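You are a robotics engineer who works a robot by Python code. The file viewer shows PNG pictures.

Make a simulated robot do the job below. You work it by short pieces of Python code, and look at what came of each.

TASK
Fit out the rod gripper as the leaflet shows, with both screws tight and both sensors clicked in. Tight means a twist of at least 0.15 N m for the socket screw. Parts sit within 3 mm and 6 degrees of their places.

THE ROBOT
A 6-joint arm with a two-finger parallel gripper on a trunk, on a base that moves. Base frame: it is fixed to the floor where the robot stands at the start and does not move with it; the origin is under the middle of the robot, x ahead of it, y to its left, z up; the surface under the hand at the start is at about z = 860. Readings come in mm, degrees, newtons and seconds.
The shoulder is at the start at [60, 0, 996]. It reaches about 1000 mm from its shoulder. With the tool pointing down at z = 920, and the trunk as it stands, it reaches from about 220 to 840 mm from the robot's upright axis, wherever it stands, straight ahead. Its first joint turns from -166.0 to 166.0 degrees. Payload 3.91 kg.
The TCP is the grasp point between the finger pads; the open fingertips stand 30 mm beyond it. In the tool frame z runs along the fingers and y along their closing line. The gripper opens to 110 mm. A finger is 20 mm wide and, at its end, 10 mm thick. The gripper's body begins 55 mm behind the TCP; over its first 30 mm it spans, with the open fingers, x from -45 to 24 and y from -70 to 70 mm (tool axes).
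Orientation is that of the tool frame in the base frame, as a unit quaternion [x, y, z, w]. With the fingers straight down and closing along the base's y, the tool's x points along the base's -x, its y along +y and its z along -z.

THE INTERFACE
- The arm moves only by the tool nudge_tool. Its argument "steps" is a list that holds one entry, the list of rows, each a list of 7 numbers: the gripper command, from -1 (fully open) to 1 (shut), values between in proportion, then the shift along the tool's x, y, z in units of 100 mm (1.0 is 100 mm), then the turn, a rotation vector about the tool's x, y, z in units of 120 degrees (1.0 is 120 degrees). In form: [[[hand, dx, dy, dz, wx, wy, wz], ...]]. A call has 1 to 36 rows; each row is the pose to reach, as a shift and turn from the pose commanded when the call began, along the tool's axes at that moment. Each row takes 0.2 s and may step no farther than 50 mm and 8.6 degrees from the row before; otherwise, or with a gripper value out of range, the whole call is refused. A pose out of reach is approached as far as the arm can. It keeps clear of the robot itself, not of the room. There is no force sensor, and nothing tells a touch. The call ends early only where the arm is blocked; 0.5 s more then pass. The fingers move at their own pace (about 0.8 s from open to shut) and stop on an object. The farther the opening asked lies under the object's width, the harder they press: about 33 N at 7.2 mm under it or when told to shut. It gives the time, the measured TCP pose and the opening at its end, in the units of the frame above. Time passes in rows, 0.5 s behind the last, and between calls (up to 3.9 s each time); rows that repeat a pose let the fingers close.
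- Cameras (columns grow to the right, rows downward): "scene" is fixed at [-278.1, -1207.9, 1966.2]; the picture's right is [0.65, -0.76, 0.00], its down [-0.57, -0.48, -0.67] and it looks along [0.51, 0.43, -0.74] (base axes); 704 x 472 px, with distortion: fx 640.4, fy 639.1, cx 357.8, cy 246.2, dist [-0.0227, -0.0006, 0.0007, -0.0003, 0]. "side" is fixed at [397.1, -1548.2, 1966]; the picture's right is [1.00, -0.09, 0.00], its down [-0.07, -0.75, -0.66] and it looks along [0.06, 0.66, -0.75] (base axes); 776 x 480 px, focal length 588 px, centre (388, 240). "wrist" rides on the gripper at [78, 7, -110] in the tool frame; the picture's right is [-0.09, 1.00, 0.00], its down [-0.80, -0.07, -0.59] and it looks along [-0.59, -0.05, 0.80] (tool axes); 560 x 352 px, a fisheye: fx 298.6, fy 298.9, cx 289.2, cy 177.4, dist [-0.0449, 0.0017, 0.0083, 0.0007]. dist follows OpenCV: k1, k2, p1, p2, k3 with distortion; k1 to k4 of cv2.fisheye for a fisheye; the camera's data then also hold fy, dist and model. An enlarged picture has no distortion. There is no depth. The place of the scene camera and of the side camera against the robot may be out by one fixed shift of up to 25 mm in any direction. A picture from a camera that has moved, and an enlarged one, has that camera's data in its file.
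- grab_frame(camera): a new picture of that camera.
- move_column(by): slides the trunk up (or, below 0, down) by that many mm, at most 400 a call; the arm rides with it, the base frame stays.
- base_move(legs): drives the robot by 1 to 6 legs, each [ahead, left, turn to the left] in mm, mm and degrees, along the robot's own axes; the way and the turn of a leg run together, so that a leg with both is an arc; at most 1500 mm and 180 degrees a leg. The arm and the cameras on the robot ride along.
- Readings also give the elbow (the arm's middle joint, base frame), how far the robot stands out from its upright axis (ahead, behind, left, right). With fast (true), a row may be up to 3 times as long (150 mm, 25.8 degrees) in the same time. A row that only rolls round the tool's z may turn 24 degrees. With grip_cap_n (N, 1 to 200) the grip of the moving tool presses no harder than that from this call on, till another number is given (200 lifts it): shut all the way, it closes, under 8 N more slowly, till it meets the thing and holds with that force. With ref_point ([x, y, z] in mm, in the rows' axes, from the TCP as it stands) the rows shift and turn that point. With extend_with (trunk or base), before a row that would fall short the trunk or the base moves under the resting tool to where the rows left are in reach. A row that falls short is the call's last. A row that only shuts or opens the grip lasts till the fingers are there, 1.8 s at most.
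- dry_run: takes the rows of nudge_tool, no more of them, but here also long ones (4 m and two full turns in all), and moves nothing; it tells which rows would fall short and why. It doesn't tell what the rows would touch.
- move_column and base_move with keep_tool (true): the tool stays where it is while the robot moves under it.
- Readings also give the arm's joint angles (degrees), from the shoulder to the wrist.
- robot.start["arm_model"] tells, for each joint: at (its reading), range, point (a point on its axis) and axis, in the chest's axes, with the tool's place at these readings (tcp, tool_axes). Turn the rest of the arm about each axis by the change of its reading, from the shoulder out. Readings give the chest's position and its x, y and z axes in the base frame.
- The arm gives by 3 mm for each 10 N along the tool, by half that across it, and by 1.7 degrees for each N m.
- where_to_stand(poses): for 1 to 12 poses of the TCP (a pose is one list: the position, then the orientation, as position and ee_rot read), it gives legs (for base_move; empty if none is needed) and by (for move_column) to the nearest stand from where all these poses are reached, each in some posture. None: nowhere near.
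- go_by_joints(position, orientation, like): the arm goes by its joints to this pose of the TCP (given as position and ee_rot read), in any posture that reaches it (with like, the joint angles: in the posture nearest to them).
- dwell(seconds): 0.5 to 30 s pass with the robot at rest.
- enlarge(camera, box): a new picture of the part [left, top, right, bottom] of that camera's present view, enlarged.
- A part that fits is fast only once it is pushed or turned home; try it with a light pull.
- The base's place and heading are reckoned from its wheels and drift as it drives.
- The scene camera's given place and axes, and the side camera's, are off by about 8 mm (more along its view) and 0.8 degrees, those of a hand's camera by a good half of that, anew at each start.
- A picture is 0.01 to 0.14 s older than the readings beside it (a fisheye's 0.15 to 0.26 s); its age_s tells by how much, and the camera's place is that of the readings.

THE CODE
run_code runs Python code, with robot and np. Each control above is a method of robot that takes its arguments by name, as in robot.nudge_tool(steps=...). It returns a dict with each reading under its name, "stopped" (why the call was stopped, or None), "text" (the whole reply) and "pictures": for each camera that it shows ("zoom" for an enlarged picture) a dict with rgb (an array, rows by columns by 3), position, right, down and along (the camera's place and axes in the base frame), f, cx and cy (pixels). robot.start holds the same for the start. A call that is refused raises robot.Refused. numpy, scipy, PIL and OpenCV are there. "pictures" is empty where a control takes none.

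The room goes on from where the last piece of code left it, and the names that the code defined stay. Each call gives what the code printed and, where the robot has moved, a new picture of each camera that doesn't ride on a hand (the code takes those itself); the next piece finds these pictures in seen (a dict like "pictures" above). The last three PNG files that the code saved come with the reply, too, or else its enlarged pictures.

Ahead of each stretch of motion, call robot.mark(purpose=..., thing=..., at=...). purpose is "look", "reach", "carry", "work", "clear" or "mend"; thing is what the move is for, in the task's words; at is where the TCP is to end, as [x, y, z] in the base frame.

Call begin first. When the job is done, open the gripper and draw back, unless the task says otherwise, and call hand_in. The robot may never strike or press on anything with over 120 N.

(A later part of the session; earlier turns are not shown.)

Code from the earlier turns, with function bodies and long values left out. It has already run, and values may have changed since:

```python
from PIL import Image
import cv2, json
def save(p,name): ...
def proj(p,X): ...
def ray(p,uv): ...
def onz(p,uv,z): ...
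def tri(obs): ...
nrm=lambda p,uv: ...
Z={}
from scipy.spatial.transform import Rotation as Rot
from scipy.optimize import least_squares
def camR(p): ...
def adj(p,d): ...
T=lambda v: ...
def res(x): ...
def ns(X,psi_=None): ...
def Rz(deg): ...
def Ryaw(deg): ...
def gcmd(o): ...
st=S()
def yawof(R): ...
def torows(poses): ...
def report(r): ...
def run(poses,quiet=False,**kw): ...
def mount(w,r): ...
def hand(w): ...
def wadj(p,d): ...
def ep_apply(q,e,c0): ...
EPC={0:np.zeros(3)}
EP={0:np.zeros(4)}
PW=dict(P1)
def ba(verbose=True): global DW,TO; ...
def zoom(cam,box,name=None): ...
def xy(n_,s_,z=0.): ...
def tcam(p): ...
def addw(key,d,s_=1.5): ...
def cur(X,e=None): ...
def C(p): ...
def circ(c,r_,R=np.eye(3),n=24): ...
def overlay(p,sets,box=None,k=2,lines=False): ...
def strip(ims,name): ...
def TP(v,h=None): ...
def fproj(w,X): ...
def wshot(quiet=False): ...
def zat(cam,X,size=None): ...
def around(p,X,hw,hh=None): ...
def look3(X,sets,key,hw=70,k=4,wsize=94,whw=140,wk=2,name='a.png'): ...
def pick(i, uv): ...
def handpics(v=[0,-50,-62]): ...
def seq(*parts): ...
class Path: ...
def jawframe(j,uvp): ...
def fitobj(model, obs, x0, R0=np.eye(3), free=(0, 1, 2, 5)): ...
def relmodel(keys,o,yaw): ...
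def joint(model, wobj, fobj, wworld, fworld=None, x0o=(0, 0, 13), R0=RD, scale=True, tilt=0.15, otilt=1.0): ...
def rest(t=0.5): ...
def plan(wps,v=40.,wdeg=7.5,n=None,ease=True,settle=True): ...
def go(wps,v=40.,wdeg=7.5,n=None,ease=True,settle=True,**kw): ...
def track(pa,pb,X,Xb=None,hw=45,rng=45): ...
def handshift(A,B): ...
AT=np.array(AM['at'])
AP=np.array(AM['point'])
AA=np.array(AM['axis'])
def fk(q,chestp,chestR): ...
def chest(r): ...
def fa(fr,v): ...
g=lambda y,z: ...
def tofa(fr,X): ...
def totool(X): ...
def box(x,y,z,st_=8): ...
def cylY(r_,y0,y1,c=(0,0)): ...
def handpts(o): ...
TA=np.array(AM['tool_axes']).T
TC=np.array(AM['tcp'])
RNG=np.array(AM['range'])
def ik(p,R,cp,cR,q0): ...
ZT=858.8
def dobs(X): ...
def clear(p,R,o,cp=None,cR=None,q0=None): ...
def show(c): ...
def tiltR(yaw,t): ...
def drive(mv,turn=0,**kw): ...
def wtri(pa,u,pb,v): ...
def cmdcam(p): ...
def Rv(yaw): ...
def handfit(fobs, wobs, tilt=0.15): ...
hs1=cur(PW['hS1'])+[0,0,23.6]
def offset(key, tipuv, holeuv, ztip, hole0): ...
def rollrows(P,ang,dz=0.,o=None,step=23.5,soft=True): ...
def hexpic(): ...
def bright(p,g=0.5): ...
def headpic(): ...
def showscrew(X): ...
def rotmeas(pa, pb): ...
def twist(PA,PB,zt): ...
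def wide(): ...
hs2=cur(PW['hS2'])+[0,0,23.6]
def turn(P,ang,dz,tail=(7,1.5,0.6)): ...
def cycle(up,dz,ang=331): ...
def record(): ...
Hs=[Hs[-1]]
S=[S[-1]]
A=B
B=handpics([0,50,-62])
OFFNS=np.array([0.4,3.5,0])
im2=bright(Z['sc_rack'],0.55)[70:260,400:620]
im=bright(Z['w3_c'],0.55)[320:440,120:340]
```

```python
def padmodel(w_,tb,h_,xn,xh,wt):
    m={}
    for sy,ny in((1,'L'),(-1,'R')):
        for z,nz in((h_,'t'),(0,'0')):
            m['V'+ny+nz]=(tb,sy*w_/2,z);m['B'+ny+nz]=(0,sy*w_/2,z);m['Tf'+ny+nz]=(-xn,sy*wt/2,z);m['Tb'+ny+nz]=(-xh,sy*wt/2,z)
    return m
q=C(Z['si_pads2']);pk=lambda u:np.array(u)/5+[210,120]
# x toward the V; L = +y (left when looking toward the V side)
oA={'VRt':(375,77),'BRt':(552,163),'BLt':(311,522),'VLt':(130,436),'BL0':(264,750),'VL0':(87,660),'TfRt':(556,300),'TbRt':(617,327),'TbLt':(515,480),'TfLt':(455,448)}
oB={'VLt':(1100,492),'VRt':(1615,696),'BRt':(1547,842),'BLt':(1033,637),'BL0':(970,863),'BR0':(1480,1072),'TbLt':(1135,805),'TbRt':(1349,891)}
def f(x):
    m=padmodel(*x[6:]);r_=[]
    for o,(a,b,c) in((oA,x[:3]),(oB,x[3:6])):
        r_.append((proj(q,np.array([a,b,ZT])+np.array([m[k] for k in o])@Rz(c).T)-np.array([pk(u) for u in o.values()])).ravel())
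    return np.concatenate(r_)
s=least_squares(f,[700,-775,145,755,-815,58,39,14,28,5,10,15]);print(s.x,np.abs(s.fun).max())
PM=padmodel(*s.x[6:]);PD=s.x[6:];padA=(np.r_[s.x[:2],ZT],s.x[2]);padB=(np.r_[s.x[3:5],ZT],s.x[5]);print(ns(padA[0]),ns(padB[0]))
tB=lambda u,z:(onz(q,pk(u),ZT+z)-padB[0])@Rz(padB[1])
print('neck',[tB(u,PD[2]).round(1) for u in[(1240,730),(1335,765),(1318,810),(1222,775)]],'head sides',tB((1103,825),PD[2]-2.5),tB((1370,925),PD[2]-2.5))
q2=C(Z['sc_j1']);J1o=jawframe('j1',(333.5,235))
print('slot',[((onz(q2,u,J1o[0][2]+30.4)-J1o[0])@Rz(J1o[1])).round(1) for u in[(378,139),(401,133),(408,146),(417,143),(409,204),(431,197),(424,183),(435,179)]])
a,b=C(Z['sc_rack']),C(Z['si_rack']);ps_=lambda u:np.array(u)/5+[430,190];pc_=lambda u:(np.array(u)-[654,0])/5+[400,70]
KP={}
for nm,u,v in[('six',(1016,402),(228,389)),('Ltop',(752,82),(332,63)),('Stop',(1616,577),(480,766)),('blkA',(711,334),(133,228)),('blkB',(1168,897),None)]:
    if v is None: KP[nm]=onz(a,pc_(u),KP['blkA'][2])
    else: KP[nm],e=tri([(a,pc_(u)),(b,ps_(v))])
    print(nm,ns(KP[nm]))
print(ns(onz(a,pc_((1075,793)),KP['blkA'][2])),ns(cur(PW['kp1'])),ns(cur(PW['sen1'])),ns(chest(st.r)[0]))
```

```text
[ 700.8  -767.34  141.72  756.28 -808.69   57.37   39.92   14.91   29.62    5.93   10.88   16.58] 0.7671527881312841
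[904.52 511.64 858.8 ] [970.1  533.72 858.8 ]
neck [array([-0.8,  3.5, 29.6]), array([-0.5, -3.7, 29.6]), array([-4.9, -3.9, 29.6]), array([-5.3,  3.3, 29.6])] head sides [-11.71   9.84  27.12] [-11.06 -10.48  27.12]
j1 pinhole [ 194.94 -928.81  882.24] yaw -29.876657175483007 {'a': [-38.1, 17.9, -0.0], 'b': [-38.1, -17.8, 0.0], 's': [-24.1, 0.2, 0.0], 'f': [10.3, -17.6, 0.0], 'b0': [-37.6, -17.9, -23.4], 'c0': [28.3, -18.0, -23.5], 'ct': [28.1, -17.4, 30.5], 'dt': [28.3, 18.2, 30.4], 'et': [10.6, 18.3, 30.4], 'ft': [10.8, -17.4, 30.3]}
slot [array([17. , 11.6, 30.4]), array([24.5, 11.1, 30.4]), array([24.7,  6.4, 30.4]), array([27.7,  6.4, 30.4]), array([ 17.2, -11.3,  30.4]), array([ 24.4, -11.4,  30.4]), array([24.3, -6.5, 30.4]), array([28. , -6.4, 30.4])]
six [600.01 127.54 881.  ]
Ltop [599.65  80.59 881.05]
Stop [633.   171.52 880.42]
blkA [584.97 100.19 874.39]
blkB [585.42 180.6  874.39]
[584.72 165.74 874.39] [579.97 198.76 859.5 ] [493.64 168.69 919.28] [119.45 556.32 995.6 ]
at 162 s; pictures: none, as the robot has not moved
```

```python
import time
IDX=[0,1,3,4,5,6];AU=AA.copy()
for i in IDX:AU[i]/=np.linalg.norm(AU[i])
KM=[np.array([[0,-a[2],a[1]],[a[2],0,-a[0]],[-a[1],a[0],0]]) for a in AU];K2=[k@k for k in KM];I3=np.eye(3)
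def fkf(q):
    R=I3;t=np.zeros(3);ax=[];pt=[];fr=[]
    for i in range(7):
        if i!=2:
            ax.append(R@AU[i]);pt.append(R@AP[i]+t);a=np.radians(q[i]-AT[i]);Ri=I3+np.sin(a)*KM[i]+(1-np.cos(a))*K2[i]
            t=t+R@(AP[i]-Ri@AP[i]);R=R@Ri
        fr.append((R,t))
    return fr,np.array(ax),np.array(pt)
def ik(p,R,cp,cR,q0):
    p=cR.T@(p-cp);R=cR.T@R;q=np.clip(np.array(q0,float),RNG[:,0],RNG[:,1])
    for it in range(40):
        fr,ax,pt=fkf(q);Rr,t=fr[6];x=Rr@TC+t;E=R@(Rr@TA).T
        w_=0.5*np.array([E[2,1]-E[1,2],E[0,2]-E[2,0],E[1,0]-E[0,1]]);nw=np.linalg.norm(w_)
        if nw>1e-9:w_*=np.arctan2(nw,(np.trace(E)-1)/2)/nw
        e=np.r_[p-x,w_*200]
        if np.linalg.norm(e)<0.05:break
        J=np.vstack([np.cross(ax,x-pt).T,ax.T*200]);dq=np.degrees(np.linalg.solve(J.T@J+30*np.eye(6),J.T@e));dq*=min(1,20/np.abs(dq).max())
        q[IDX]=np.clip(q[IDX]+dq,RNG[IDX,0],RNG[IDX,1])
    return q,np.linalg.norm(e)
_hp={}
_handpts=handpts
def handpts(o):
    o=int(round(o))
    if o not in _hp:_hp[o]=_handpts(o)
    return _hp[o]
def padgrasp(pad,th,al=0,be=0,flip=False,gx=5,gz=20,depth=20):
    # closing axis along the pad's width; th>0 leans the wrist toward the V side; camera on the V side unless flip
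    Rp=Rz(pad[1]);R=Rp@Rz(al)@Rot.from_euler('x',be,degrees=True).as_matrix()@Rot.from_euler('y',th,degrees=True).as_matrix()@np.diag([1.,-1,-1])
    if flip:R=R@Rz(180)
    return pad[0]+Rp@[gx,0,gz]-R@[0,0,depth],R
def score(pad,th,al,be,flip,n0,s0,hd,zc,o=54,**k):
    p_,R_=padgrasp(pad,th,al,be,flip,**k);cp=xy(n0,s0,zc);cR=Rz(-18.1+hd)
    q,e,out=clear(p_,R_,o,cp,cR);return q,e,out
t0=time.time()
for nm,pad in(('A',padA),('B',padB)):
    rows_=[]
    for s0 in(100,170,240,310,380):
      for zc in(1000,1110):
        for th in((-20,-10,0,10) if nm=='A' else (20,30,40,50)):
          for al in((-10,0,10) if nm=='A' else (0,10,20)):
            for be in(-20,-10,0,10,20):
              for flip in((True,) if nm=='A' else (True,)):
                q,e,out=score(pad,th,al,be,flip,124,s0,0,zc)
                if e>0.5:continue
                m=min(min(v['leaf'],v['wall']) for v in out.values());tb=min(v['table'] for k,v in out.items() if k!='fing')
                rows_.append((round(m),round(tb),s0,zc,th,al,be,flip,q.round(0).tolist()))
    rows_.sort(key=lambda r:-(min(r[0],35)-0.5*abs(r[5])-0.8*abs(r[6])))
    print(nm,time.time()-t0)
    for r_ in rows_[:14]:print(r_)
```

```text
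A 10.438691139221191
(37, 64, 170, 1000, 10, -10, 20, True, [15.0, 77.0, 0.0, 19.0, -22.0, 80.0, -163.0])
(35, 64, 170, 1110, 10, -10, 20, True, [15.0, 84.0, 0.0, 22.0, -23.0, 71.0, -160.0])
(25, 64, 240, 1000, 10, -10, 20, True, [10.0, 72.0, 0.0, 29.0, -23.0, 77.0, -157.0])
(19, 69, 240, 1000, 0, 0, 20, True, [10.0, 78.0, 0.0, 16.0, -20.0, 90.0, -169.0])
(23, 64, 100, 1000, 10, 10, 20, True, [21.0, 77.0, 0.0, 18.0, -18.0, 72.0, 171.0])
(15, 78, 170, 1000, 10, -10, 10, True, [17.0, 74.0, 0.0, 21.0, -12.0, 78.0, -166.0])
(18, 69, 240, 1110, 0, 0, 20, True, [10.0, 84.0, 0.0, 19.0, -20.0, 81.0, -166.0])
(22, 64, 240, 1110, 10, -10, 20, True, [10.0, 80.0, 0.0, 31.0, -24.0, 68.0, -153.0])
(13, 78, 100, 1000, 10, 10, 10, True, [23.0, 79.0, 0.0, 10.0, -7.0, 79.0, 167.0])
(13, 83, 170, 1000, 0, 10, 10, True, [18.0, 82.0, 0.0, 3.0, -10.0, 94.0, 172.0])
(11, 78, 100, 1110, 10, 10, 10, True, [23.0, 85.0, 0.0, 14.0, -8.0, 69.0, 168.0])
(11, 78, 170, 1110, 10, -10, 10, True, [17.0, 81.0, 0.0, 24.0, -13.0, 68.0, -164.0])
(-2, 90, 310, 1000, -10, 0, 0, True, [11.0, 81.0, 0.0, 3.0, 2.0, 105.0, -171.0])
(-2, 95, 310, 1000, 0, 0, 0, True, [11.0, 70.0, 0.0, 26.0, -0.0, 84.0, -170.0])
B 21.877912282943726
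(26, 57, 170, 1000, 20, 10, -20, True, [16.0, 79.0, 0.0, 14.0, -17.0, 64.0, -94.0])
(18, 57, 170, 1000, 20, 0, -20, True, [15.0, 83.0, 0.0, 6.0, -21.0, 72.0, -84.0])
(20, 61, 170, 1000, 30, 20, -10, True, [14.0, 84.0, 0.0, 6.0, -26.0, 72.0, -103.0])
(18, 57, 170, 1110, 20, 0, -20, True, [15.0, 90.0, 0.0, 9.0, -22.0, 63.0, -80.0])
(23, 57, 170, 1110, 20, 10, -20, True, [16.0, 87.0, 0.0, 16.0, -19.0, 55.0, -90.0])
(20, 61, 170, 1110, 30, 20, -10, True, [14.0, 91.0, 0.0, 8.0, -28.0, 63.0, -98.0])
(18, 57, 240, 1000, 20, 0, -20, True, [10.0, 77.0, 0.0, 21.0, -24.0, 66.0, -76.0])
(20, 61, 240, 1000, 30, 20, -10, True, [9.0, 78.0, 0.0, 21.0, -29.0, 67.0, -94.0])
(20, 61, 240, 1110, 30, 20, -10, True, [9.0, 85.0, 0.0, 22.0, -31.0, 59.0, -89.0])
(27, 49, 100, 1000, 30, 20, -20, True, [20.0, 83.0, 0.0, 10.0, -22.0, 59.0, -103.0])
(27, 38, 100, 1000, 40, 20, -20, True, [18.0, 82.0, 0.0, 18.0, -38.0, 52.0, -90.0])
(27, 49, 100, 1110, 30, 20, -20, True, [20.0, 91.0, 0.0, 11.0, -25.0, 51.0, -99.0])
(27, 38, 100, 1110, 40, 20, -20, True, [19.0, 90.0, 0.0, 18.0, -42.0, 46.0, -84.0])
(22, 49, 170, 1000, 30, 10, -20, True, [14.0, 79.0, 0.0, 19.0, -31.0, 61.0, -84.0])
at 162 s; pictures: none, as the robot has not moved
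```

```python
def thickgrasp(pad,th,al=0,be=0,flip=False,gz=20):
    # closing axis along the pad's x; th>0 leans the wrist toward the pad's -y (R) side; tips' centre at height gz
    Rp=Rz(pad[1]);R=Rp@Rz(-90+al)@Rot.from_euler('x',be,degrees=True).as_matrix()@Rot.from_euler('y',th,degrees=True).as_matrix()@np.diag([1.,-1,-1])
    if flip:R=R@Rz(180)
    return pad[0]+Rp@[2,0,gz]-R@[0,0,30],R
def summ(out): return {k:(round(v['leaf']),round(v['wall']),round(v['table'])) for k,v in out.items()}
for s0 in(150,200,250):
  for th in(20,25,30,35):
    for flip in(True,):
        p_,R_=thickgrasp(padA,th,flip=flip);q,e,out=clear(p_,R_,42,xy(126,s0,1050),Rz(-18.1-10))
        print('A thick',s0,th,flip,q.round(0),round(e,1),summ(out))
from scipy.optimize import minimize
for s0 in(150,200,250):
  for lim in(8,12,16,22):
    def cost(v):
        th,al,be=v;q,e,out=score(padB,th,al,be,True,126,s0,-15,1060,o=52,gx=6,gz=19)
        m=min(min(u['leaf'],u['wall']) for u in out.values());mis=np.hypot(al,be)
        return -m+10*e+3*max(0,12-q[3])+8*max(0,mis-lim)
    r_=minimize(cost,[28,lim*0.6,-lim*0.7],method='Nelder-Mead',options=dict(maxfev=120,xatol=0.3,fatol=0.2,initial_simplex=np.array([28,lim*0.6,-lim*0.7])+np.vstack([np.zeros(3),np.diag([6,4,-4])])))
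    q,e,out=score(padB,*r_.x,True,126,s0,-15,1060,o=52,gx=6,gz=19);print('B',s0,lim,r_.x.round(0),q.round(0),round(e,1),summ(out))
```

```text
A thick 150 20 True [  6.  90.   0.   2. -20.  95. -87.] 47.6 {'fore': (35, 56, 141), 'body': (31, 53, 92), 'cam': (71, 118, 162), 'neck': (76, 70, 139), 'fing': (40, 87, 17)}
A thick 150 25 True [  5.  91.   0.   2. -25.  95. -86.] 46.6 {'fore': (44, 52, 127), 'body': (35, 49, 87), 'cam': (72, 112, 163), 'neck': (83, 64, 131), 'fing': (41, 84, 16)}
A thick 150 30 True [  4.  92.   0.   2. -30.  95. -85.] 48.9 {'fore': (54, 50, 110), 'body': (41, 46, 82), 'cam': (73, 107, 161), 'neck': (90, 58, 122), 'fing': (41, 82, 15)}
A thick 150 35 True [  2.  93.   0.   2. -35.  96. -85.] 54.6 {'fore': (65, 48, 89), 'body': (46, 43, 74), 'cam': (75, 102, 156), 'neck': (98, 52, 113), 'fing': (42, 80, 14)}
A thick 200 20 True [  2.  83.   0.  12. -20.  89. -81.] 0.0 {'fore': (28, 58, 178), 'body': (31, 53, 92), 'cam': (71, 118, 162), 'neck': (76, 70, 139), 'fing': (40, 87, 17)}
A thick 200 25 True [  1.  84.   0.  11. -25.  89. -80.] 0.0 {'fore': (39, 54, 164), 'body': (35, 49, 87), 'cam': (72, 112, 163), 'neck': (83, 64, 131), 'fing': (41, 84, 16)}
A thick 200 30 True [ -0.  85.   0.  11. -29.  90. -78.] 0.0 {'fore': (44, 49, 149), 'body': (41, 46, 82), 'cam': (73, 107, 161), 'neck': (90, 58, 122), 'fing': (41, 82, 15)}
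A thick 200 35 True [ -1.  87.   0.  10. -34.  91. -77.] 0.0 {'fore': (51, 45, 133), 'body': (46, 43, 74), 'cam': (75, 102, 156), 'neck': (98, 52, 113), 'fing': (42, 80, 14)}
A thick 250 20 True [ -1.  79.   0.  20. -20.  86. -76.] 0.0 {'fore': (17, 62, 178), 'body': (31, 53, 92), 'cam': (71, 118, 162), 'neck': (76, 70, 139), 'fing': (40, 87, 17)}
A thick 250 25 True [ -3.  80.   0.  19. -24.  87. -75.] 0.0 {'fore': (28, 58, 164), 'body': (35, 49, 87), 'cam': (72, 112, 163), 'neck': (83, 64, 131), 'fing': (41, 84, 16)}
A thick 250 30 True [ -4.  82.   0.  18. -29.  88. -73.] 0.0 {'fore': (38, 53, 150), 'body': (41, 46, 82), 'cam': (73, 107, 161), 'neck': (90, 58, 122), 'fing': (41, 82, 15)}
A thick 250 35 True [ -5.  83.   0.  17. -34.  90. -72.] 0.0 {'fore': (41, 47, 134), 'body': (46, 43, 74), 'cam': (75, 102, 156), 'neck': (98, 52, 113), 'fing': (42, 80, 14)}
B 150 8 [ 41.  13. -14.] [ -3.  89.   0.  12. -43.  65. -81.] 0.0 {'fore': (62, 59, 97), 'body': (72, 13, 44), 'cam': (103, 84, 132), 'neck': (106, 49, 88), 'fing': (93, 26, -3)}
B 150 12 [ 37.  11. -15.] [ -2.  88.   0.  12. -39.  64. -82.] 0.0 {'fore': (58, 61, 109), 'body': (70, 14, 47), 'cam': (99, 88, 135), 'neck': (102, 51, 95), 'fing': (92, 26, -4)}
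B 150 16 [ 38.  12. -15.] [ -2.  88.   0.  12. -39.  64. -82.] 0.0 {'fore': (59, 60, 106), 'body': (70, 14, 46), 'cam': (100, 87, 135), 'neck': (103, 51, 94), 'fing': (92, 26, -4)}
B 150 22 [ 19.  11. -19.] [  2.  84.   0.  13. -16.  61. -95.] 0.0 {'fore': (25, 75, 162), 'body': (59, 25, 59), 'cam': (93, 98, 137), 'neck': (79, 67, 118), 'fing': (87, 28, -5)}
B 200 8 [ 27.   7. -14.] [ -4.  86.   0.  12. -28.  69. -83.] 0.0 {'fore': (32, 55, 142), 'body': (72, 13, 59), 'cam': (105, 87, 143), 'neck': (101, 49, 113), 'fing': (94, 25, -3)}
B 200 12 [ 27.   7. -14.] [ -4.  86.   0.  12. -28.  69. -83.] 0.0 {'fore': (32, 55, 142), 'body': (72, 13, 59), 'cam': (105, 87, 143), 'neck': (101, 49, 113), 'fing': (94, 25, -3)}
B 200 16 [ 21.   7. -14.] [ -3.  85.   0.  12. -22.  69. -86.] 0.0 {'fore': (24, 59, 157), 'body': (69, 15, 63), 'cam': (104, 90, 142), 'neck': (97, 52, 120), 'fing': (93, 26, -3)}
B 200 22 [ 25.  11. -19.] [ -3.  80.   0.  25. -26.  56. -83.] 0.0 {'fore': (24, 83, 142), 'body': (59, 23, 54), 'cam': (91, 98, 138), 'neck': (85, 65, 112), 'fing': (87, 27, -5)}
B 250 8 [ 25.   6. -11.] [ -7.  85.   0.  12. -26.  74. -81.] 0.0 {'fore': (16, 47, 149), 'body': (77, 9, 64), 'cam': (113, 82, 146), 'neck': (107, 43, 118), 'fing': (98, 25, -1)}
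B 250 12 [ 20.   4. -12.] [ -6.  84.   0.  12. -21.  73. -82.] 0.0 {'fore': (11, 50, 162), 'body': (76, 10, 67), 'cam': (112, 85, 144), 'neck': (104, 45, 124), 'fing': (97, 25, -1)}
B 250 16 [ 24.  11. -11.] [ -7.  82.   0.  18. -25.  68. -85.] 0.0 {'fore': (14, 58, 152), 'body': (74, 14, 64), 'cam': (113, 81, 145), 'neck': (101, 49, 119), 'fing': (95, 26, -1)}
B 250 22 [ 31.  14. -17.] [ -8.  78.   0.  31. -35.  55. -75.] 0.0 {'fore': (22, 78, 125), 'body': (62, 21, 51), 'cam': (93, 94, 139), 'neck': (90, 61, 104), 'fing': (87, 28, -5)}
at 162 s; pictures: none, as the robot has not moved
```

```python
def wor(X,e=None):
    e=st.ep if e is None else e;E=EP[e];return (np.asarray(X,float)-EPC[e])@Rz(E[2]).T+EPC[e]+E[[0,1,3]]
_dobs1=dobs
KW={k:wor(v) for k,v in KP.items()};padAW=(wor(padA[0]),padA[1]+EP[2][2]);padBW=(wor(padB[0]),padB[1]+EP[2][2])
hn,hs_=ns((PW['hP1']+PW['hP2'])/2)[:2];sn=ns(PW['sen1']);sn2=ns(PW['sen2']);kb=ns(KW['blkA'])
BOX={'body':[(hn-27,hn+27),(hs_-106,hs_+106),(858,954)],'jawL':[(hn-18,hn+18),(hs_-101,hs_-34),(950,985)],'jawR':[(hn-18,hn+18),(hs_+34,hs_+101),(950,985)],
'postL':[(hn-18,hn+18),(hs_-52.5,hs_-34),(950,1015.5)],'postR':[(hn-18,hn+18),(hs_+34,hs_+52.5),(950,1015.5)],
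'holdL':[(hn-66,hn-27),(hs_-69,hs_-42),(905,929)],'holdR':[(hn-66,hn-27),(hs_+42,hs_+69),(905,929)],
'rack':[(sn[0]-17,sn[0]+17),(-10,sn2[1]+22),(858,877)],'sen':[(sn[0]-7.5,sn[0]+7.5),(sn[1]-7.5,sn2[1]+7.5),(858,921)],
'blk1':[(kb[0],kb[0]+62),(kb[1]-15,kb[1]),(858,875)],'blk2':[(kb[0],kb[0]+62),(kb[1]+65,kb[1]+81),(858,875)]}
def dobs(X):
    global OFFNS
    Xw=wor(X);OFFNS=np.zeros(3);d=_dobs1(cur(Xw,1));Y=ns(Xw);best=(1e9,'')
    for k,b in BOX.items():
        b=np.array(b);dd=np.linalg.norm(np.maximum(np.maximum(b[:,0]-Y,Y-b[:,1]),0),axis=1).min()
        if dd<best[0]:best=(dd,k)
    d['fix']=best[0];d['what']=best[1];return d
def summ(out): return {k:(round(min(v['leaf'],v['wall'])),round(v['table']),round(v['fix']),v['what']) for k,v in out.items()}
# key frame: x toward the bend along the long leg, y along the short leg, z = x cross y
def keyR(phi): # in use: long leg points at angle 90+phi from n (ccw), short leg down
    L_=Rz(-18.1+90+phi)@[1,0,0];x=-L_;y=np.array([0,0,-1.]);return np.stack([x,y,np.cross(x,y)],1)
RK0=np.stack([xy(0,1),xy(1,0),np.cross(xy(0,1),xy(1,0))],1);print(RK0[:,2])
c30,s30=np.cos(np.radians(30)),0.5
zt_=np.array([0,s30,-c30]);RKT=np.stack([[1,0,0],np.cross(zt_,[1,0,0]),zt_],1)  # tool axes in the key frame
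GX=42.;GD=23.;SL=33.
kaxis=KP['six']-[0,0,3];bend=kaxis+xy(0,44)
def toolfromkey(o,RK): return o+RK@(np.array([-GX,0,0])-RKT@[0,0,GD]),RK@RKT   # o = corner of the two axes
cp0,cR0=xy(126,230,996),np.eye(3)
p_,R_=toolfromkey(bend,RK0);c=clear(p_,R_,16,cp0,cR0);print('pick',ns(p_),c[0].round(0),round(c[1],1),summ(c[2]));qk=c[0]
for nm,h_,phis in(('L',hs1,(95,82,70,60,50)),('R',hs2,(160,150,135,120))):
    q0=qk
    for phi in phis:
        p_,R_=toolfromkey(h_+[0,0,4+SL],keyR(phi));c=clear(p_,R_,6,cp0,cR0,q0);q0=c[0];print(nm,phi,ns(p_).round(0),c[0].round(0),round(c[1],1),summ(c[2]))
ims=[]
for X in(hs1,hs2):
    for cam in('scene','side'):
        p=zat(cam,X);b=around(p,X+[0,0,8],26);ims.append(cv2.resize(bright(p,0.4)[b[1]:b[3],b[0]:b[2]],None,fx=8,fy=8,interpolation=cv2.INTER_CUBIC))
strip(ims,'a.png');Image.fromarray(cv2.resize(bright(Hs[1],0.35)[200:400,180:380],None,fx=4,fy=4,interpolation=cv2.INTER_CUBIC)).save('b.png')
```

```text
[0. 0. 1.]
pick [588.51 129.54 897.92] [  12.   28.    0.  126. -136.    5.   52.] 0.0 {'fore': (306, 156, 102, 'sen'), 'body': (260, 56, 8, 'sen'), 'cam': (224, 112, 53, 'sen'), 'neck': (283, 115, 58, 'sen'), 'fing': (262, 4, 19, 'blk1')}
L 95 [ 511.  307. 1033.] [  -2.   20.    0.  123.  -60.   75. -127.] 0.0 {'fore': (328, 200, 153, 'sen'), 'body': (245, 148, 83, 'jawL'), 'cam': (234, 213, 131, 'jawL'), 'neck': (280, 197, 135, 'sen'), 'fing': (195, 148, 26, 'jawL')}
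L 82 [ 516.  297. 1033.] [  -3.   24.    0.  115.  -50.   84. -125.] 0.0 {'fore': (307, 202, 153, 'sen'), 'body': (236, 148, 86, 'jawL'), 'cam': (211, 213, 128, 'jawL'), 'neck': (264, 197, 137, 'sen'), 'fing': (198, 148, 26, 'jawL')}
L 70 [ 522.  290. 1033.] [  -1.   28.    0.  107.  -42.   91. -123.] 0.0 {'fore': (283, 204, 161, 'sen'), 'body': (223, 148, 85, 'jawL'), 'cam': (189, 213, 126, 'jawL'), 'neck': (247, 197, 138, 'jawL'), 'fing': (199, 148, 25, 'jawL')}
L 60 [ 529.  285. 1033.] [   1.   32.    0.  101.  -36.   97. -120.] 0.0 {'fore': (261, 206, 173, 'sen'), 'body': (211, 148, 82, 'jawL'), 'cam': (169, 213, 126, 'jawL'), 'neck': (231, 197, 136, 'jawL'), 'fing': (200, 148, 24, 'jawL')}
L 50 [ 536.  281. 1033.] [   3.   35.    0.   95.  -31.  103. -117.] 0.0 {'fore': (236, 210, 189, 'sen'), 'body': (197, 148, 80, 'jawL'), 'cam': (148, 213, 125, 'jawL'), 'neck': (213, 197, 134, 'jawL'), 'fing': (200, 148, 24, 'jawL')}
R 160 [ 523.  529. 1033.] [ 73.  15.   0. 107.  85.  30. -13.] 0.0 {'fore': (346, 226, 175, 'postR'), 'body': (238, 148, 72, 'postR'), 'cam': (257, 213, 90, 'postL'), 'neck': (288, 197, 116, 'postR'), 'fing': (162, 148, 27, 'jawR')}
R 150 [ 517.  523. 1033.] [ 69.  13.   0. 110.  92.  18. -14.] 0.0 {'fore': (337, 226, 167, 'postR'), 'body': (234, 148, 66, 'postR'), 'cam': (242, 213, 75, 'postL'), 'neck': (281, 197, 110, 'postR'), 'fing': (166, 148, 26, 'jawR')}
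R 135 [ 512.  512. 1033.] [ 70.  11.   0. 117. 143.  10. -57.] 0.0 {'fore': (310, 225, 140, 'postL'), 'body': (224, 148, 57, 'postR'), 'cam': (217, 213, 59, 'postL'), 'neck': (265, 197, 100, 'postR'), 'fing': (172, 148, 24, 'jawR')}
R 120 [ 509.  500. 1033.] [  64.   13.    0.  132.  164.   27. -108.] 175.4 {'fore': (319, 189, 143, 'postL'), 'body': (209, 148, 45, 'postR'), 'cam': (190, 213, 57, 'postL'), 'neck': (244, 197, 79, 'postL'), 'fing': (176, 148, 25, 'jawR')}
at 162 s; pictures: a.png, b.png
```

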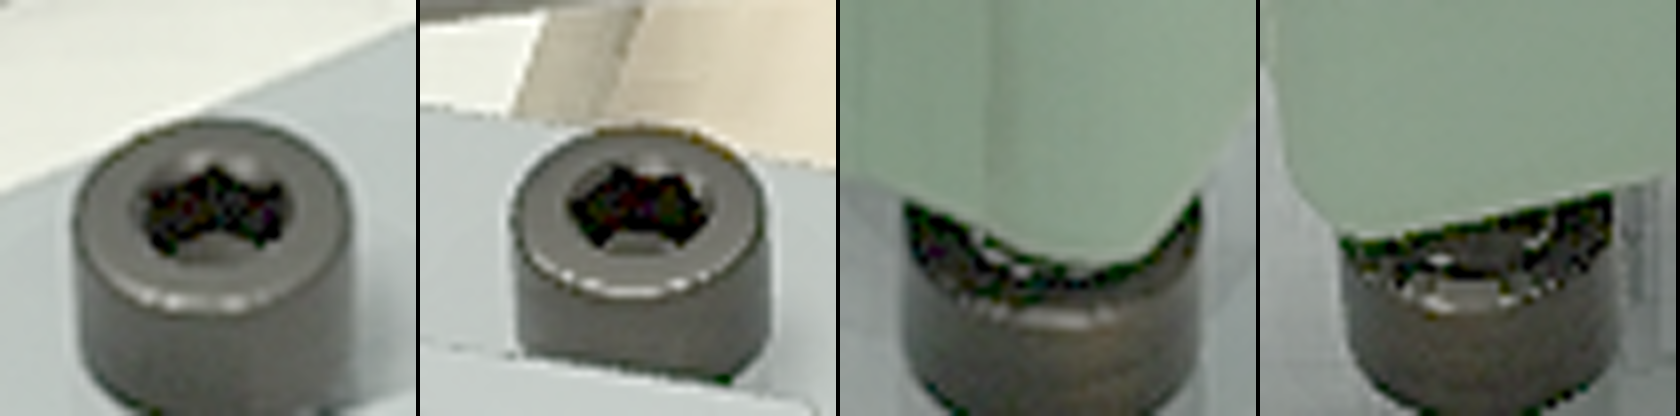

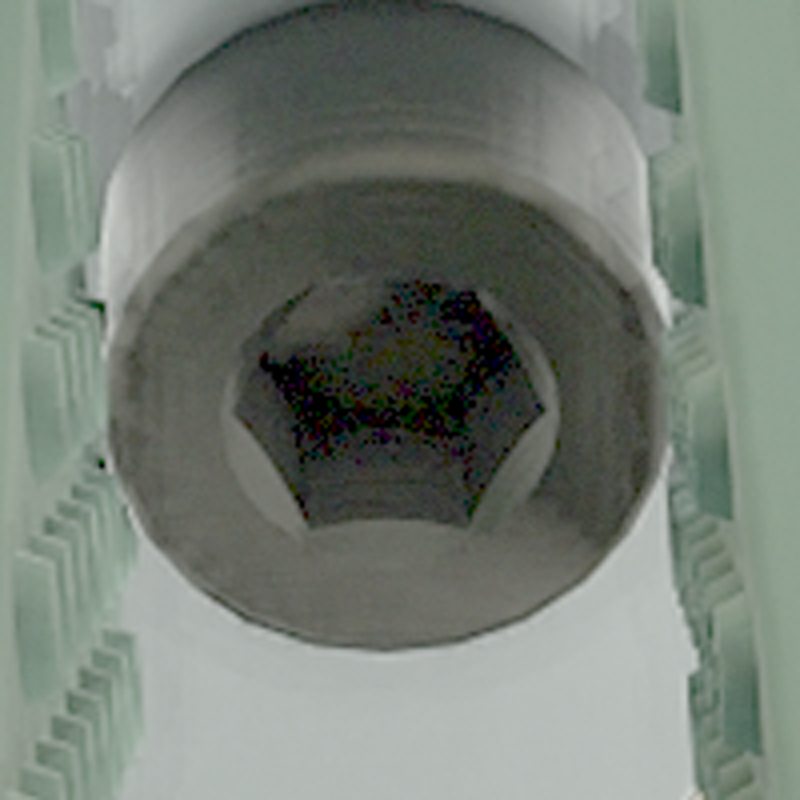

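```python
tc=tcam(Hs[1]);V=onz(tc,np.array([(234,410),(310,526),(468,527),(546,408),(478,290)])/4+[180,200],22.6)[:,:2]
def hexfit(V):
    def f(x):
        d=V-x[:2];a=np.arctan2(d[:,1],d[:,0]);return np.r_[np.linalg.norm(d,axis=1)-x[2],x[2]*((a-x[3]+np.pi/6)%(np.pi/3)-np.pi/6)]
    best=min((least_squares(f,[*V.mean(0),3.6,a0]) for a0 in(0,0.35,0.7)),key=lambda s:s.cost);return best.x[:2],best.x[2],np.degrees(best.x[3])%60,np.abs(best.fun).max()
c_,r_,a_,e_=hexfit(V);hh=hand(Hs[1]);dv=hh[1]@[np.cos(np.radians(a_)),np.sin(np.radians(a_)),0]
A2=(np.degrees(np.arctan2(dv[1],dv[0]))+18.1)%60;print('socket R',r_,e_,'vertex angle from n',A2)
for cam,x0,vs in(('scene',0,[(213,165),(282,183),(277,245),(158,253),(146,196)]),('side',420,[(568,208),(621,166),(690,175),(711,215),(675,252),(600,247)])):
    p=zat(cam,hs1);b=around(p,hs1+[0,0,8],26);V=onz(C(p),(np.array(vs)-[x0,0])/8+b[:2],hs1[2]+7.7)[:,:2];c_,r_,a_,e_=hexfit(V);print('socket L',cam,r_,e_,(a_+18.1)%60)
def best(p_,R_,cp,cR):
    d=cR.T@(p_-R_[:,2]*205-cp)-[59,0,0];j1=-np.degrees(np.arctan2(d[1],d[0]));out=[]
    for j4,j5 in((0,60),(-70,50),(70,50),(-130,40),(130,40)):
        for j6 in(-120,0,120):
            q,e=ik(p_,R_,cp,cR,[j1+10,25,0,105,j4,j5,j6])
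            if e<0.5 and not any(np.abs(q-o).max()<3 for o in out):out.append(q)
    return [np.delete(o,2).round(0).astype(int).tolist() for o in out]
for s0,n0 in((556,119.5),(400,120),(300,126),(230,126)):
    cp0=xy(n0,s0,996);print('stand',s0,'pick',best(*toolfromkey(bend,RK0),cp0,np.eye(3)))
    for nm,h_,phis in(('L',hs1,(22,82,62,202)),('R',hs2,(90,150,130,210,190,270,250))):
        for phi in phis:print('   ',nm,phi,best(*toolfromkey(h_+[0,0,4+SL],keyR(phi)),cp0,np.eye(3)))
```

```text
socket R 3.5105069867075054 0.0779467558971938 vertex angle from n 54.30874780837131
socket L scene 3.521489036429711 0.39068041708950546 4.543534091121401
socket L side 3.522071547324272 0.34597564217935695 6.64755667872268
stand 556 pick [[-40, 44, 92, -46, 36, 4], [-29, 43, 80, 146, -40, 160]]
    L 22 []
    L 82 [[-37, 43, 79, -25, 113, -115]]
    L 62 []
    L 202 [[-14, 6, 118, 66, -10, 29], [4, 7, 120, 135, 10, -50]]
    R 90 [[-24, 29, 106, -40, 93, -122], [-11, 27, 93, 131, -97, 41]]
    R 150 [[-8, 7, 139, -100, 47, -129], [-7, 3, 120, 102, -47, 19]]
    R 130 [[-23, 15, 131, -71, 66, -129], [-14, 12, 112, 112, -68, 27]]
    R 210 [[38, 8, 115, 80, 42, -18], [36, 11, 135, -72, -42, 128]]
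    R 190 [[29, 1, 122, 93, 18, -14], [9, 3, 133, -2, -16, 92]]
    R 270 [[34, 30, 86, 56, 89, -31], [44, 33, 102, -128, -85, 131]]
    R 250 [[38, 24, 96, 63, 75, -27], [47, 26, 113, -116, -73, 132]]
stand 400 pick [[-24, 35, 114, -69, 21, 16], [-14, 33, 100, 143, -26, 152]]
    L 22 []
    L 82 [[-24, 32, 100, -34, 99, -119], [-11, 31, 88, 135, -103, 44]]
    L 62 [[-19, 38, 89, -23, 110, -111]]
    L 202 [[31, 4, 119, 86, 30, -15], [21, 7, 137, -46, -30, 119]]
    R 90 [[-2, 22, 119, -56, 78, -127], [10, 20, 102, 120, -81, 32]]
    R 150 [[32, 0, 122, 84, -14, 15], [52, 2, 130, 163, 12, -75]]
    R 130 [[21, 8, 138, -109, 42, -127], [18, 4, 119, 100, -42, 18]]
    R 210 [[62, 19, 103, 70, 62, -22], [68, 21, 121, -102, -60, 133]]
    R 190 [[60, 11, 112, 79, 44, -18], [60, 14, 132, -76, -44, 129]]
    R 270 [[50, 38, 74, 49, 103, -36], [60, 40, 87, -139, -99, 127]]
    R 250 [[55, 33, 83, 56, 91, -31], [65, 35, 98, -129, -87, 131]]
stand 300 pick [[-7, 30, 124, -99, 12, 31], [1, 28, 110, 147, -16, 137]]
    L 22 []
    L 82 [[-13, 27, 110, -42, 90, -122], [0, 25, 96, 129, -94, 40]]
    L 62 [[-9, 33, 98, -31, 102, -116], [5, 31, 87, 138, -105, 47]]
    L 202 [[52, 9, 114, 78, 47, -19], [53, 12, 134, -81, -47, 129]]
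    R 90 [[17, 21, 122, -70, 67, -131], [25, 18, 104, 113, -69, 26]]
    R 150 [[43, 8, 124, 21, -12, 72], [62, 6, 117, 103, 12, -20]]
    R 130 [[55, 9, 133, -151, 24, -111], [41, 6, 117, 90, -23, 15]]
    R 210 [[72, 27, 92, 65, 71, -22], [79, 29, 109, -112, -69, 136]]
    R 190 [[72, 19, 102, 73, 54, -19], [76, 22, 121, -93, -53, 134]]
    R 270 [[58, 45, 62, 46, 113, -38]]
    R 250 [[64, 40, 71, 52, 100, -31]]
stand 230 pick [[12, 28, 126, -136, 5, 52]]
    L 22 []
    L 82 [[-3, 24, 115, -50, 84, -125], [10, 22, 99, 124, -87, 35]]
    L 62 [[0, 31, 102, -37, 96, -121], [13, 29, 90, 133, -100, 42]]
    L 202 [[62, 15, 108, 74, 56, -21], [66, 18, 127, -94, -55, 132]]
    R 90 [[31, 22, 121, -80, 59, -133], [36, 19, 102, 109, -60, 21]]
    R 150 [[69, 13, 110, 92, 18, -14], [57, 15, 124, -22, -20, 107]]
    R 130 [[53, 10, 113, 81, -13, 17]]
    R 210 [[76, 33, 82, 63, 77, -21], [83, 35, 98, -116, -73, 139]]
    R 190 [[78, 26, 93, 70, 60, -17]]
    R 270 []
    R 250 [[69, 46, 60, 51, 107, -30], [77, 48, 73, -136, -103, 133]]
at 162 s; pictures: 349_zoom.png, 350_zoom.png
```

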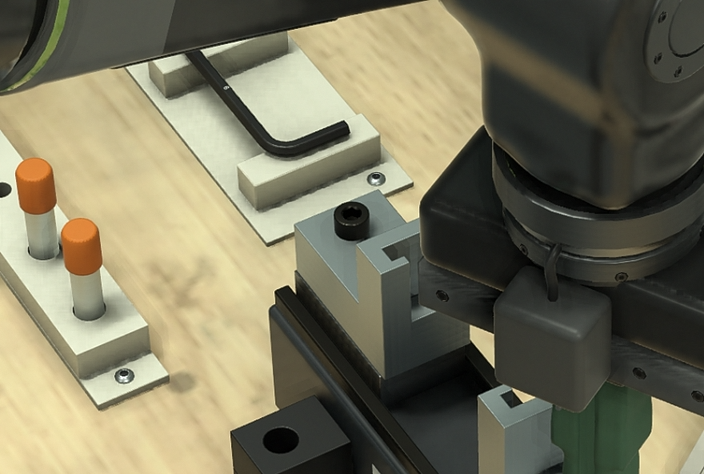

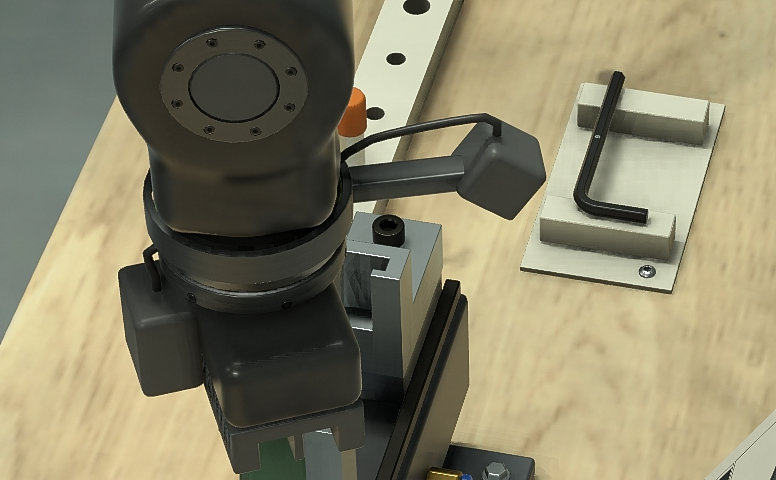

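```python
robot.mark(purpose='clear',thing='second screw',at=list(map(float,st.p+[0,0,44])))
go([(st.p+[0,0,22],st.R@Rz(-12),15),(st.p+xy(0,-8,46),st.R@Rz(-30),15)],v=25,wdeg=8.3,settle=False)
wshot();A=handpics([0,0,-75]);pA=st.p.copy();RA=st.R.copy()
def anchor_before():
    global A,pA
    pA=st.p.copy();X=st.p+st.R@np.array([0,0,-75.]);A=(wor(X),zat('scene',X),zat('side',X))
anchor_before()
hs1W,hs2W=wor(hs1),wor(hs2)
robot.mark(purpose='reach',thing='hex key',at=list(map(float,toolfromkey(bend,RK0)[0])))
drive(xy(2,-132));
wshot();save(st.w,'a.png')
Z['w_30']=zat('wrist',cur(PW['hP1'])+[0,0,24],200);save(Z['w_30'],'b.png')
```

```text
t 163.8 pos [375.1, -637.0, 1075.7] err [-1.1  -1.22 -1.85] rot err [-0.44  0.13 -0.36] open 15.1 J [0.8, 12.2, 0.0, 93.5, -0.3, 74.1, 137.5] stop None
hand [ 373.72 -638.79 1074.28] -cmd [-2.48 -3.01 -3.27] rot [-0.36  0.14 -0.21] | read-hand(tool) [ 2.2 -0.4 -1.4]
t: 165.4
position: [419.2, -512.1, 1076.5]
ee_rot: [0.934, 0.357, 0.0, 0.002]
opening: 15.1
joint angles: [0.9, 12.2, 0.0, 93.4, -0.3, 74.3, 137.6]
elbow: [83.3, -443.3, 1427.0]
trunk travel left (down, up): [-411.0, 129.0]
robot x, y, heading: [-15.9, -441.1, 0.3]
stands out: [524.0, 280.0, 280.0, 280.0]
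chest position: [-15.7, -441.3, 996.3]
chest axes: [[1.0, 0.0012, -0.0005], [-0.0012, 1.0, 0.0], [0.0005, 0.0, 1.0]]
t 165.4 pos [419.2, -512.1, 1076.5] err [-0.64 -1.24 -1.05] rot err [-0.33  0.17 -0.39] open 15.1 J [0.9, 12.2, 0.0, 93.4, -0.3, 74.3, 137.6] stop None
hand [ 416.56 -514.37 1074.26] -cmd [-3.28 -3.51 -3.29] rot [-0.34  0.05 -0.39] | read-hand(tool) [ 3.5  0.1 -2.2]
at 165 s; pictures: scene, side, a.png, b.png
```

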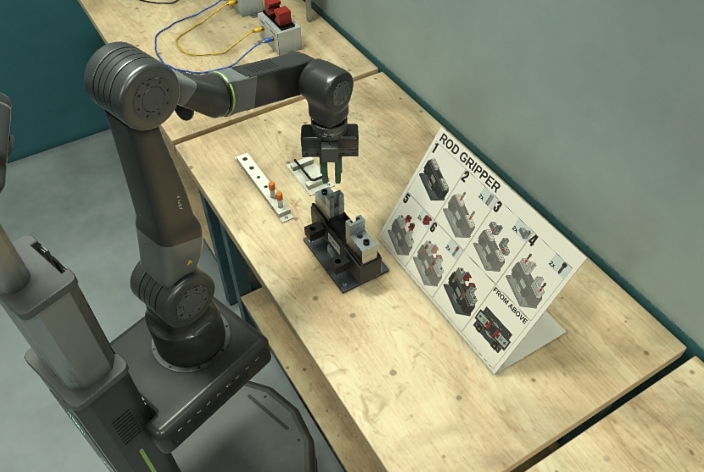

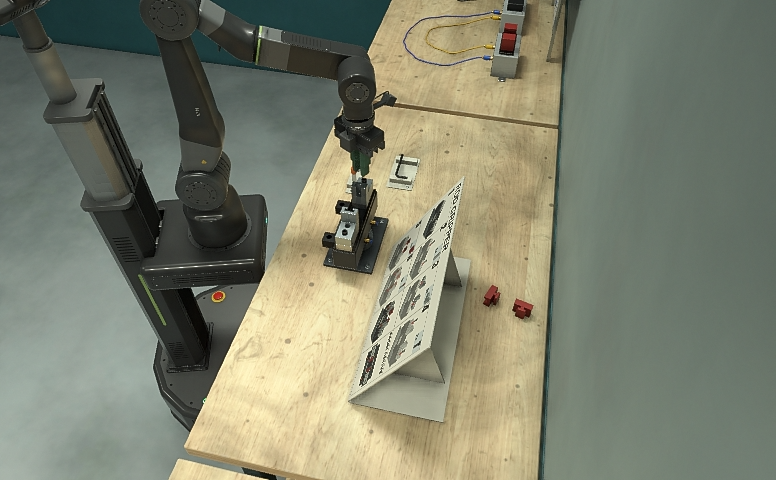

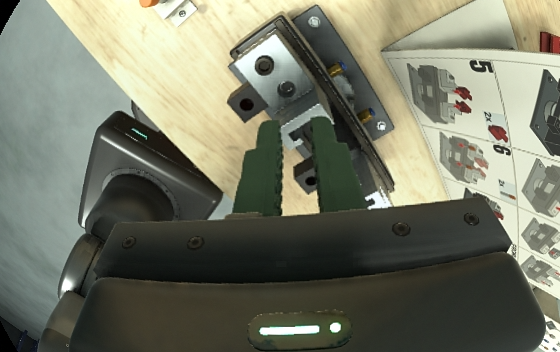

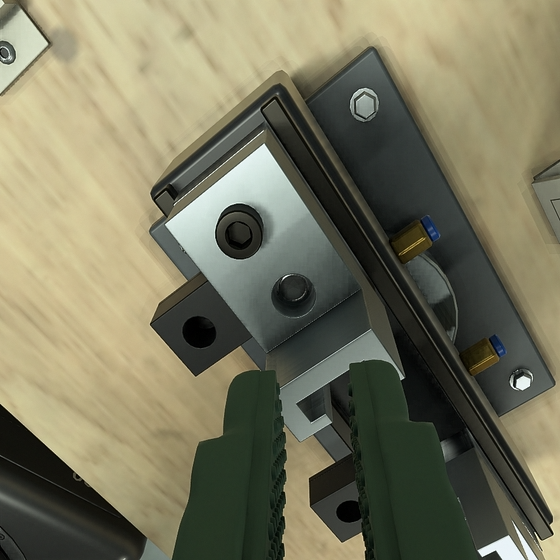

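```python
def reanchor(wobs,apply=True):
    # wobs:[(pic,[(worldpoint0,uv)])]; fits the epoch so that the commanded pose explains the picture
    def f(x):
        r_=[]
        for p,L_ in wobs:
            q=cmdcam(p)
            for X,uv in L_:
                Y=(np.asarray(X)-EPC[st.ep]-x[[0,1,3]])@Rz(x[2])+EPC[st.ep];r_.append(proj(q,Y)-uv)
        return np.r_[np.concatenate(r_),(x[2]-EP[st.ep][2])/0.3]
    s=least_squares(f,EP[st.ep],loss='soft_l1');print('epoch',EP[st.ep],'->',s.x,'res',f(s.x).round(1))
    if apply:EP[st.ep]=s.x.copy()
reanchor([(Z['w_30'],[(PW['hN1'],(199,332)),(PW['hN2'],(349,511)),(PW['rackscrew'],(4,51)),(PW['hS1']+[0,0,31.6],(238,234))])])
hs1,hs2=cur(hs1W),cur(hs2W)
Z['w_31']=zat('wrist',hs1+[0,0,8],60)
Image.fromarray(cv2.resize(bright(Z['w_31'],0.4)[150:410,150:410],None,fx=4,fy=4,interpolation=cv2.INTER_CUBIC)).save('a.png')
print(ns(hs1),ns(chest(st.r)[0]),ns(wor(chest(st.r)[0])))
```

```text
epoch [  3.08 -12.43  -0.26   0.34] -> [  2.51 -11.92  -0.06  -1.89] res [-1.5 -0.5  0.4  2.5  0.6  1.   0.  -1.   0.7]
[555.79 323.28 987.  ] [122.18 424.34 996.3 ] [128.21 434.47 994.41]
at 165 s; pictures: a.png
```

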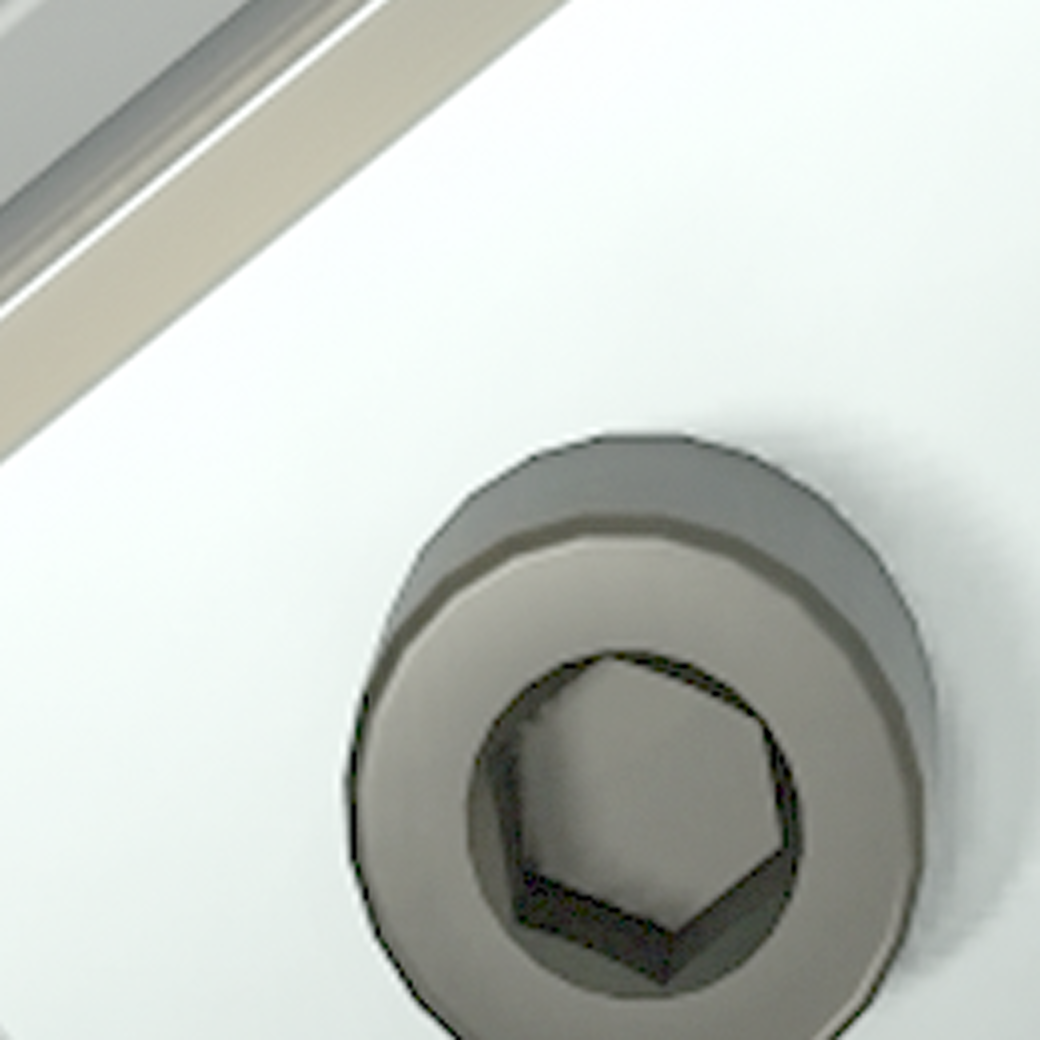

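```python
V=onz(cmdcam(Z['w_31']),np.array([(611,655),(761,718),(665,983),(516,917),(487,765)])/4+150,hs1[2]+7.7)[:,:2];c_,r_,a_,e_=hexfit(V);A1=(a_+18.1)%60;print(r_,e_,A1)
GX=40.;GD=24.
bend=cur(KW['six'])-[0,0,3]+xy(0,44)
pk_,Rk=toolfromkey(bend,RK0)
pre=pk_-Rk[:,2]*14+[0,0,26]
cp0,cR0=chest(st.r)
qpre,e=ik(pre,Rk,cp0,cR0,[-26,30,0,110,-60,25,12]);print(qpre,e)
q0=np.array(st.r['joint angles'])
for t in np.linspace(0,1,11):
    q=q0+(qpre-q0)*t;Rr,tt=fk(q,cp0,cR0)[6];p_=Rr@TC+tt;R_=Rr@TA
    out={k:dobs(p_+v_@R_.T) for k,v_ in handpts(15).items()};print(round(t,1),ns(p_).round(0),summ(out))
c=clear(pk_,Rk,15,q0=qpre);print(c[0],summ(c[2]))
```

```text
3.5354801756147465 0.1468661104241611 2.207266623244685
[-29.83  30.38   0.   109.82 -51.3   28.43   1.57] 0.011969753342038638
0.0 [ 557.  358. 1078.] {'body': (160, 271, 115, 'postL'), 'cam': (207, 314, 168, 'postL'), 'neck': (211, 326, 171, 'postL'), 'fing': (159, 187, 30, 'postL')}
0.1 [ 569.  349. 1063.] {'body': (152, 251, 99, 'postL'), 'cam': (220, 292, 159, 'postL'), 'neck': (202, 308, 154, 'postL'), 'fing': (143, 170, 15, 'postL')}
0.2 [ 581.  338. 1049.] {'body': (142, 233, 84, 'postL'), 'cam': (230, 268, 150, 'postL'), 'neck': (197, 290, 139, 'postL'), 'fing': (129, 155, 4, 'postL')}
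0.3 [ 593.  323. 1036.] {'body': (150, 218, 70, 'postL'), 'cam': (240, 245, 138, 'jawL'), 'neck': (196, 272, 127, 'postL'), 'fing': (123, 142, 17, 'jawL')}
0.4 [ 602.  305. 1023.] {'body': (163, 206, 60, 'postL'), 'cam': (251, 223, 124, 'jawL'), 'neck': (200, 255, 120, 'postL'), 'fing': (126, 130, 17, 'jawL')}
0.5 [ 609.  283. 1011.] {'body': (169, 187, 56, 'postL'), 'cam': (256, 202, 111, 'jawL'), 'neck': (208, 238, 117, 'postL'), 'fing': (126, 117, 26, 'jawL')}
0.6 [613. 257. 998.] {'body': (163, 166, 61, 'postL'), 'cam': (260, 184, 100, 'jawL'), 'neck': (219, 222, 117, 'jawL'), 'fing': (140, 103, 41, 'jawL')}
0.7 [613. 228. 985.] {'body': (177, 146, 65, 'jawL'), 'cam': (256, 171, 87, 'jawL'), 'neck': (235, 205, 115, 'jawL'), 'fing': (163, 89, 64, 'body')}
0.8 [608. 197. 971.] {'body': (196, 127, 71, 'sen'), 'cam': (251, 161, 74, 'jawL'), 'neck': (253, 188, 119, 'jawL'), 'fing': (190, 74, 60, 'blk2')}
0.9 [598. 165. 956.] {'body': (225, 110, 49, 'sen'), 'cam': (240, 155, 71, 'jawL'), 'neck': (274, 171, 110, 'sen'), 'fing': (225, 59, 43, 'blk2')}
1.0 [583. 132. 939.] {'body': (268, 95, 33, 'sen'), 'cam': (240, 151, 82, 'jawL'), 'neck': (296, 154, 95, 'sen'), 'fing': (264, 43, 35, 'blk1')}
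[-27.5   35.42   0.   111.54 -63.35  23.59  12.87] {'fore': (319, 143, 102, 'sen'), 'body': (259, 57, 6, 'sen'), 'cam': (223, 113, 54, 'sen'), 'neck': (281, 116, 58, 'sen'), 'fing': (260, 5, 21, 'blk1')}
at 165 s; pictures: none, as the robot has not moved
```

```python
hi=pre+[0,0,95]
qhi,e=ik(hi,Rk,cp0,cR0,qpre);mn=[]
for t in np.linspace(0,1,21):
    q=q0+(qhi-q0)*t;Rr,tt=fk(q,cp0,cR0)[6];p_=Rr@TC+tt;R_=Rr@TA
    mn.append(round(min(dobs(p_+v_@R_.T)['fix'] for v_ in handpts(15).values())))
print(qhi,mn)
assert min(mn)>=20
def gbj(p_,R_,q):
    r=robot.go_by_joints(position=[float(v) for v in p_],orientation=[float(v) for v in Rot.from_matrix(R_).as_quat()],like=[float(v) for v in q])
    st.p,st.R,st.r=np.array(p_,float),R_,r;st.log.append((st.p.copy(),st.R.copy(),{k:v for k,v in r.items() if k!='pictures'}));report(r);return r
r=gbj(hi,Rk,qhi)
assert np.linalg.norm(np.array(r['position'])-hi)<6 and abs(r['joint angles'][6]-qhi[6])<15
go([(pre,None,15)],v=35)
wshot();Z['w_32']=zoom('wrist',[190,0,400,210],'a.png')
X=bend+xy(0,-30,15);Z['sc_32']=zat('scene',X);Z['si_32']=zat('side',X);save(Z['sc_32'],'b.png');save(Z['si_32'],'c.png')
```

```text
[-31.67  20.96   0.   101.47 -34.38  42.57 -17.5 ] [30, 27, 24, 23, 23, 26, 30, 38, 38, 39, 43, 50, 58, 69, 81, 94, 108, 118, 116, 113, 112]
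t 169.5 pos [513.6, -308.0, 1034.5] err [ 0.91 -1.57  0.35] rot err [-0.24 -0.18  0.01] open 15.1 J [-31.7, 20.8, 0.0, 101.5, -34.7, 42.6, -17.4] stop None
t 170.9 pos [512.1, -304.9, 938.9] err [-0.59  1.53 -0.25] rot err [-0.22 -0.17 -0.05] open 15.1 J [-29.9, 30.2, 0.0, 110.0, -51.8, 28.5, 2.0] stop None
hand [ 512.65 -306.38  937.27] -cmd [-0.03  0.06 -1.88] rot [-0.36 -0.09  0.01] | read-hand(tool) [-1.2  0.  -1.9]
at 171 s; pictures: scene, side, a.png, b.png, c.png
```

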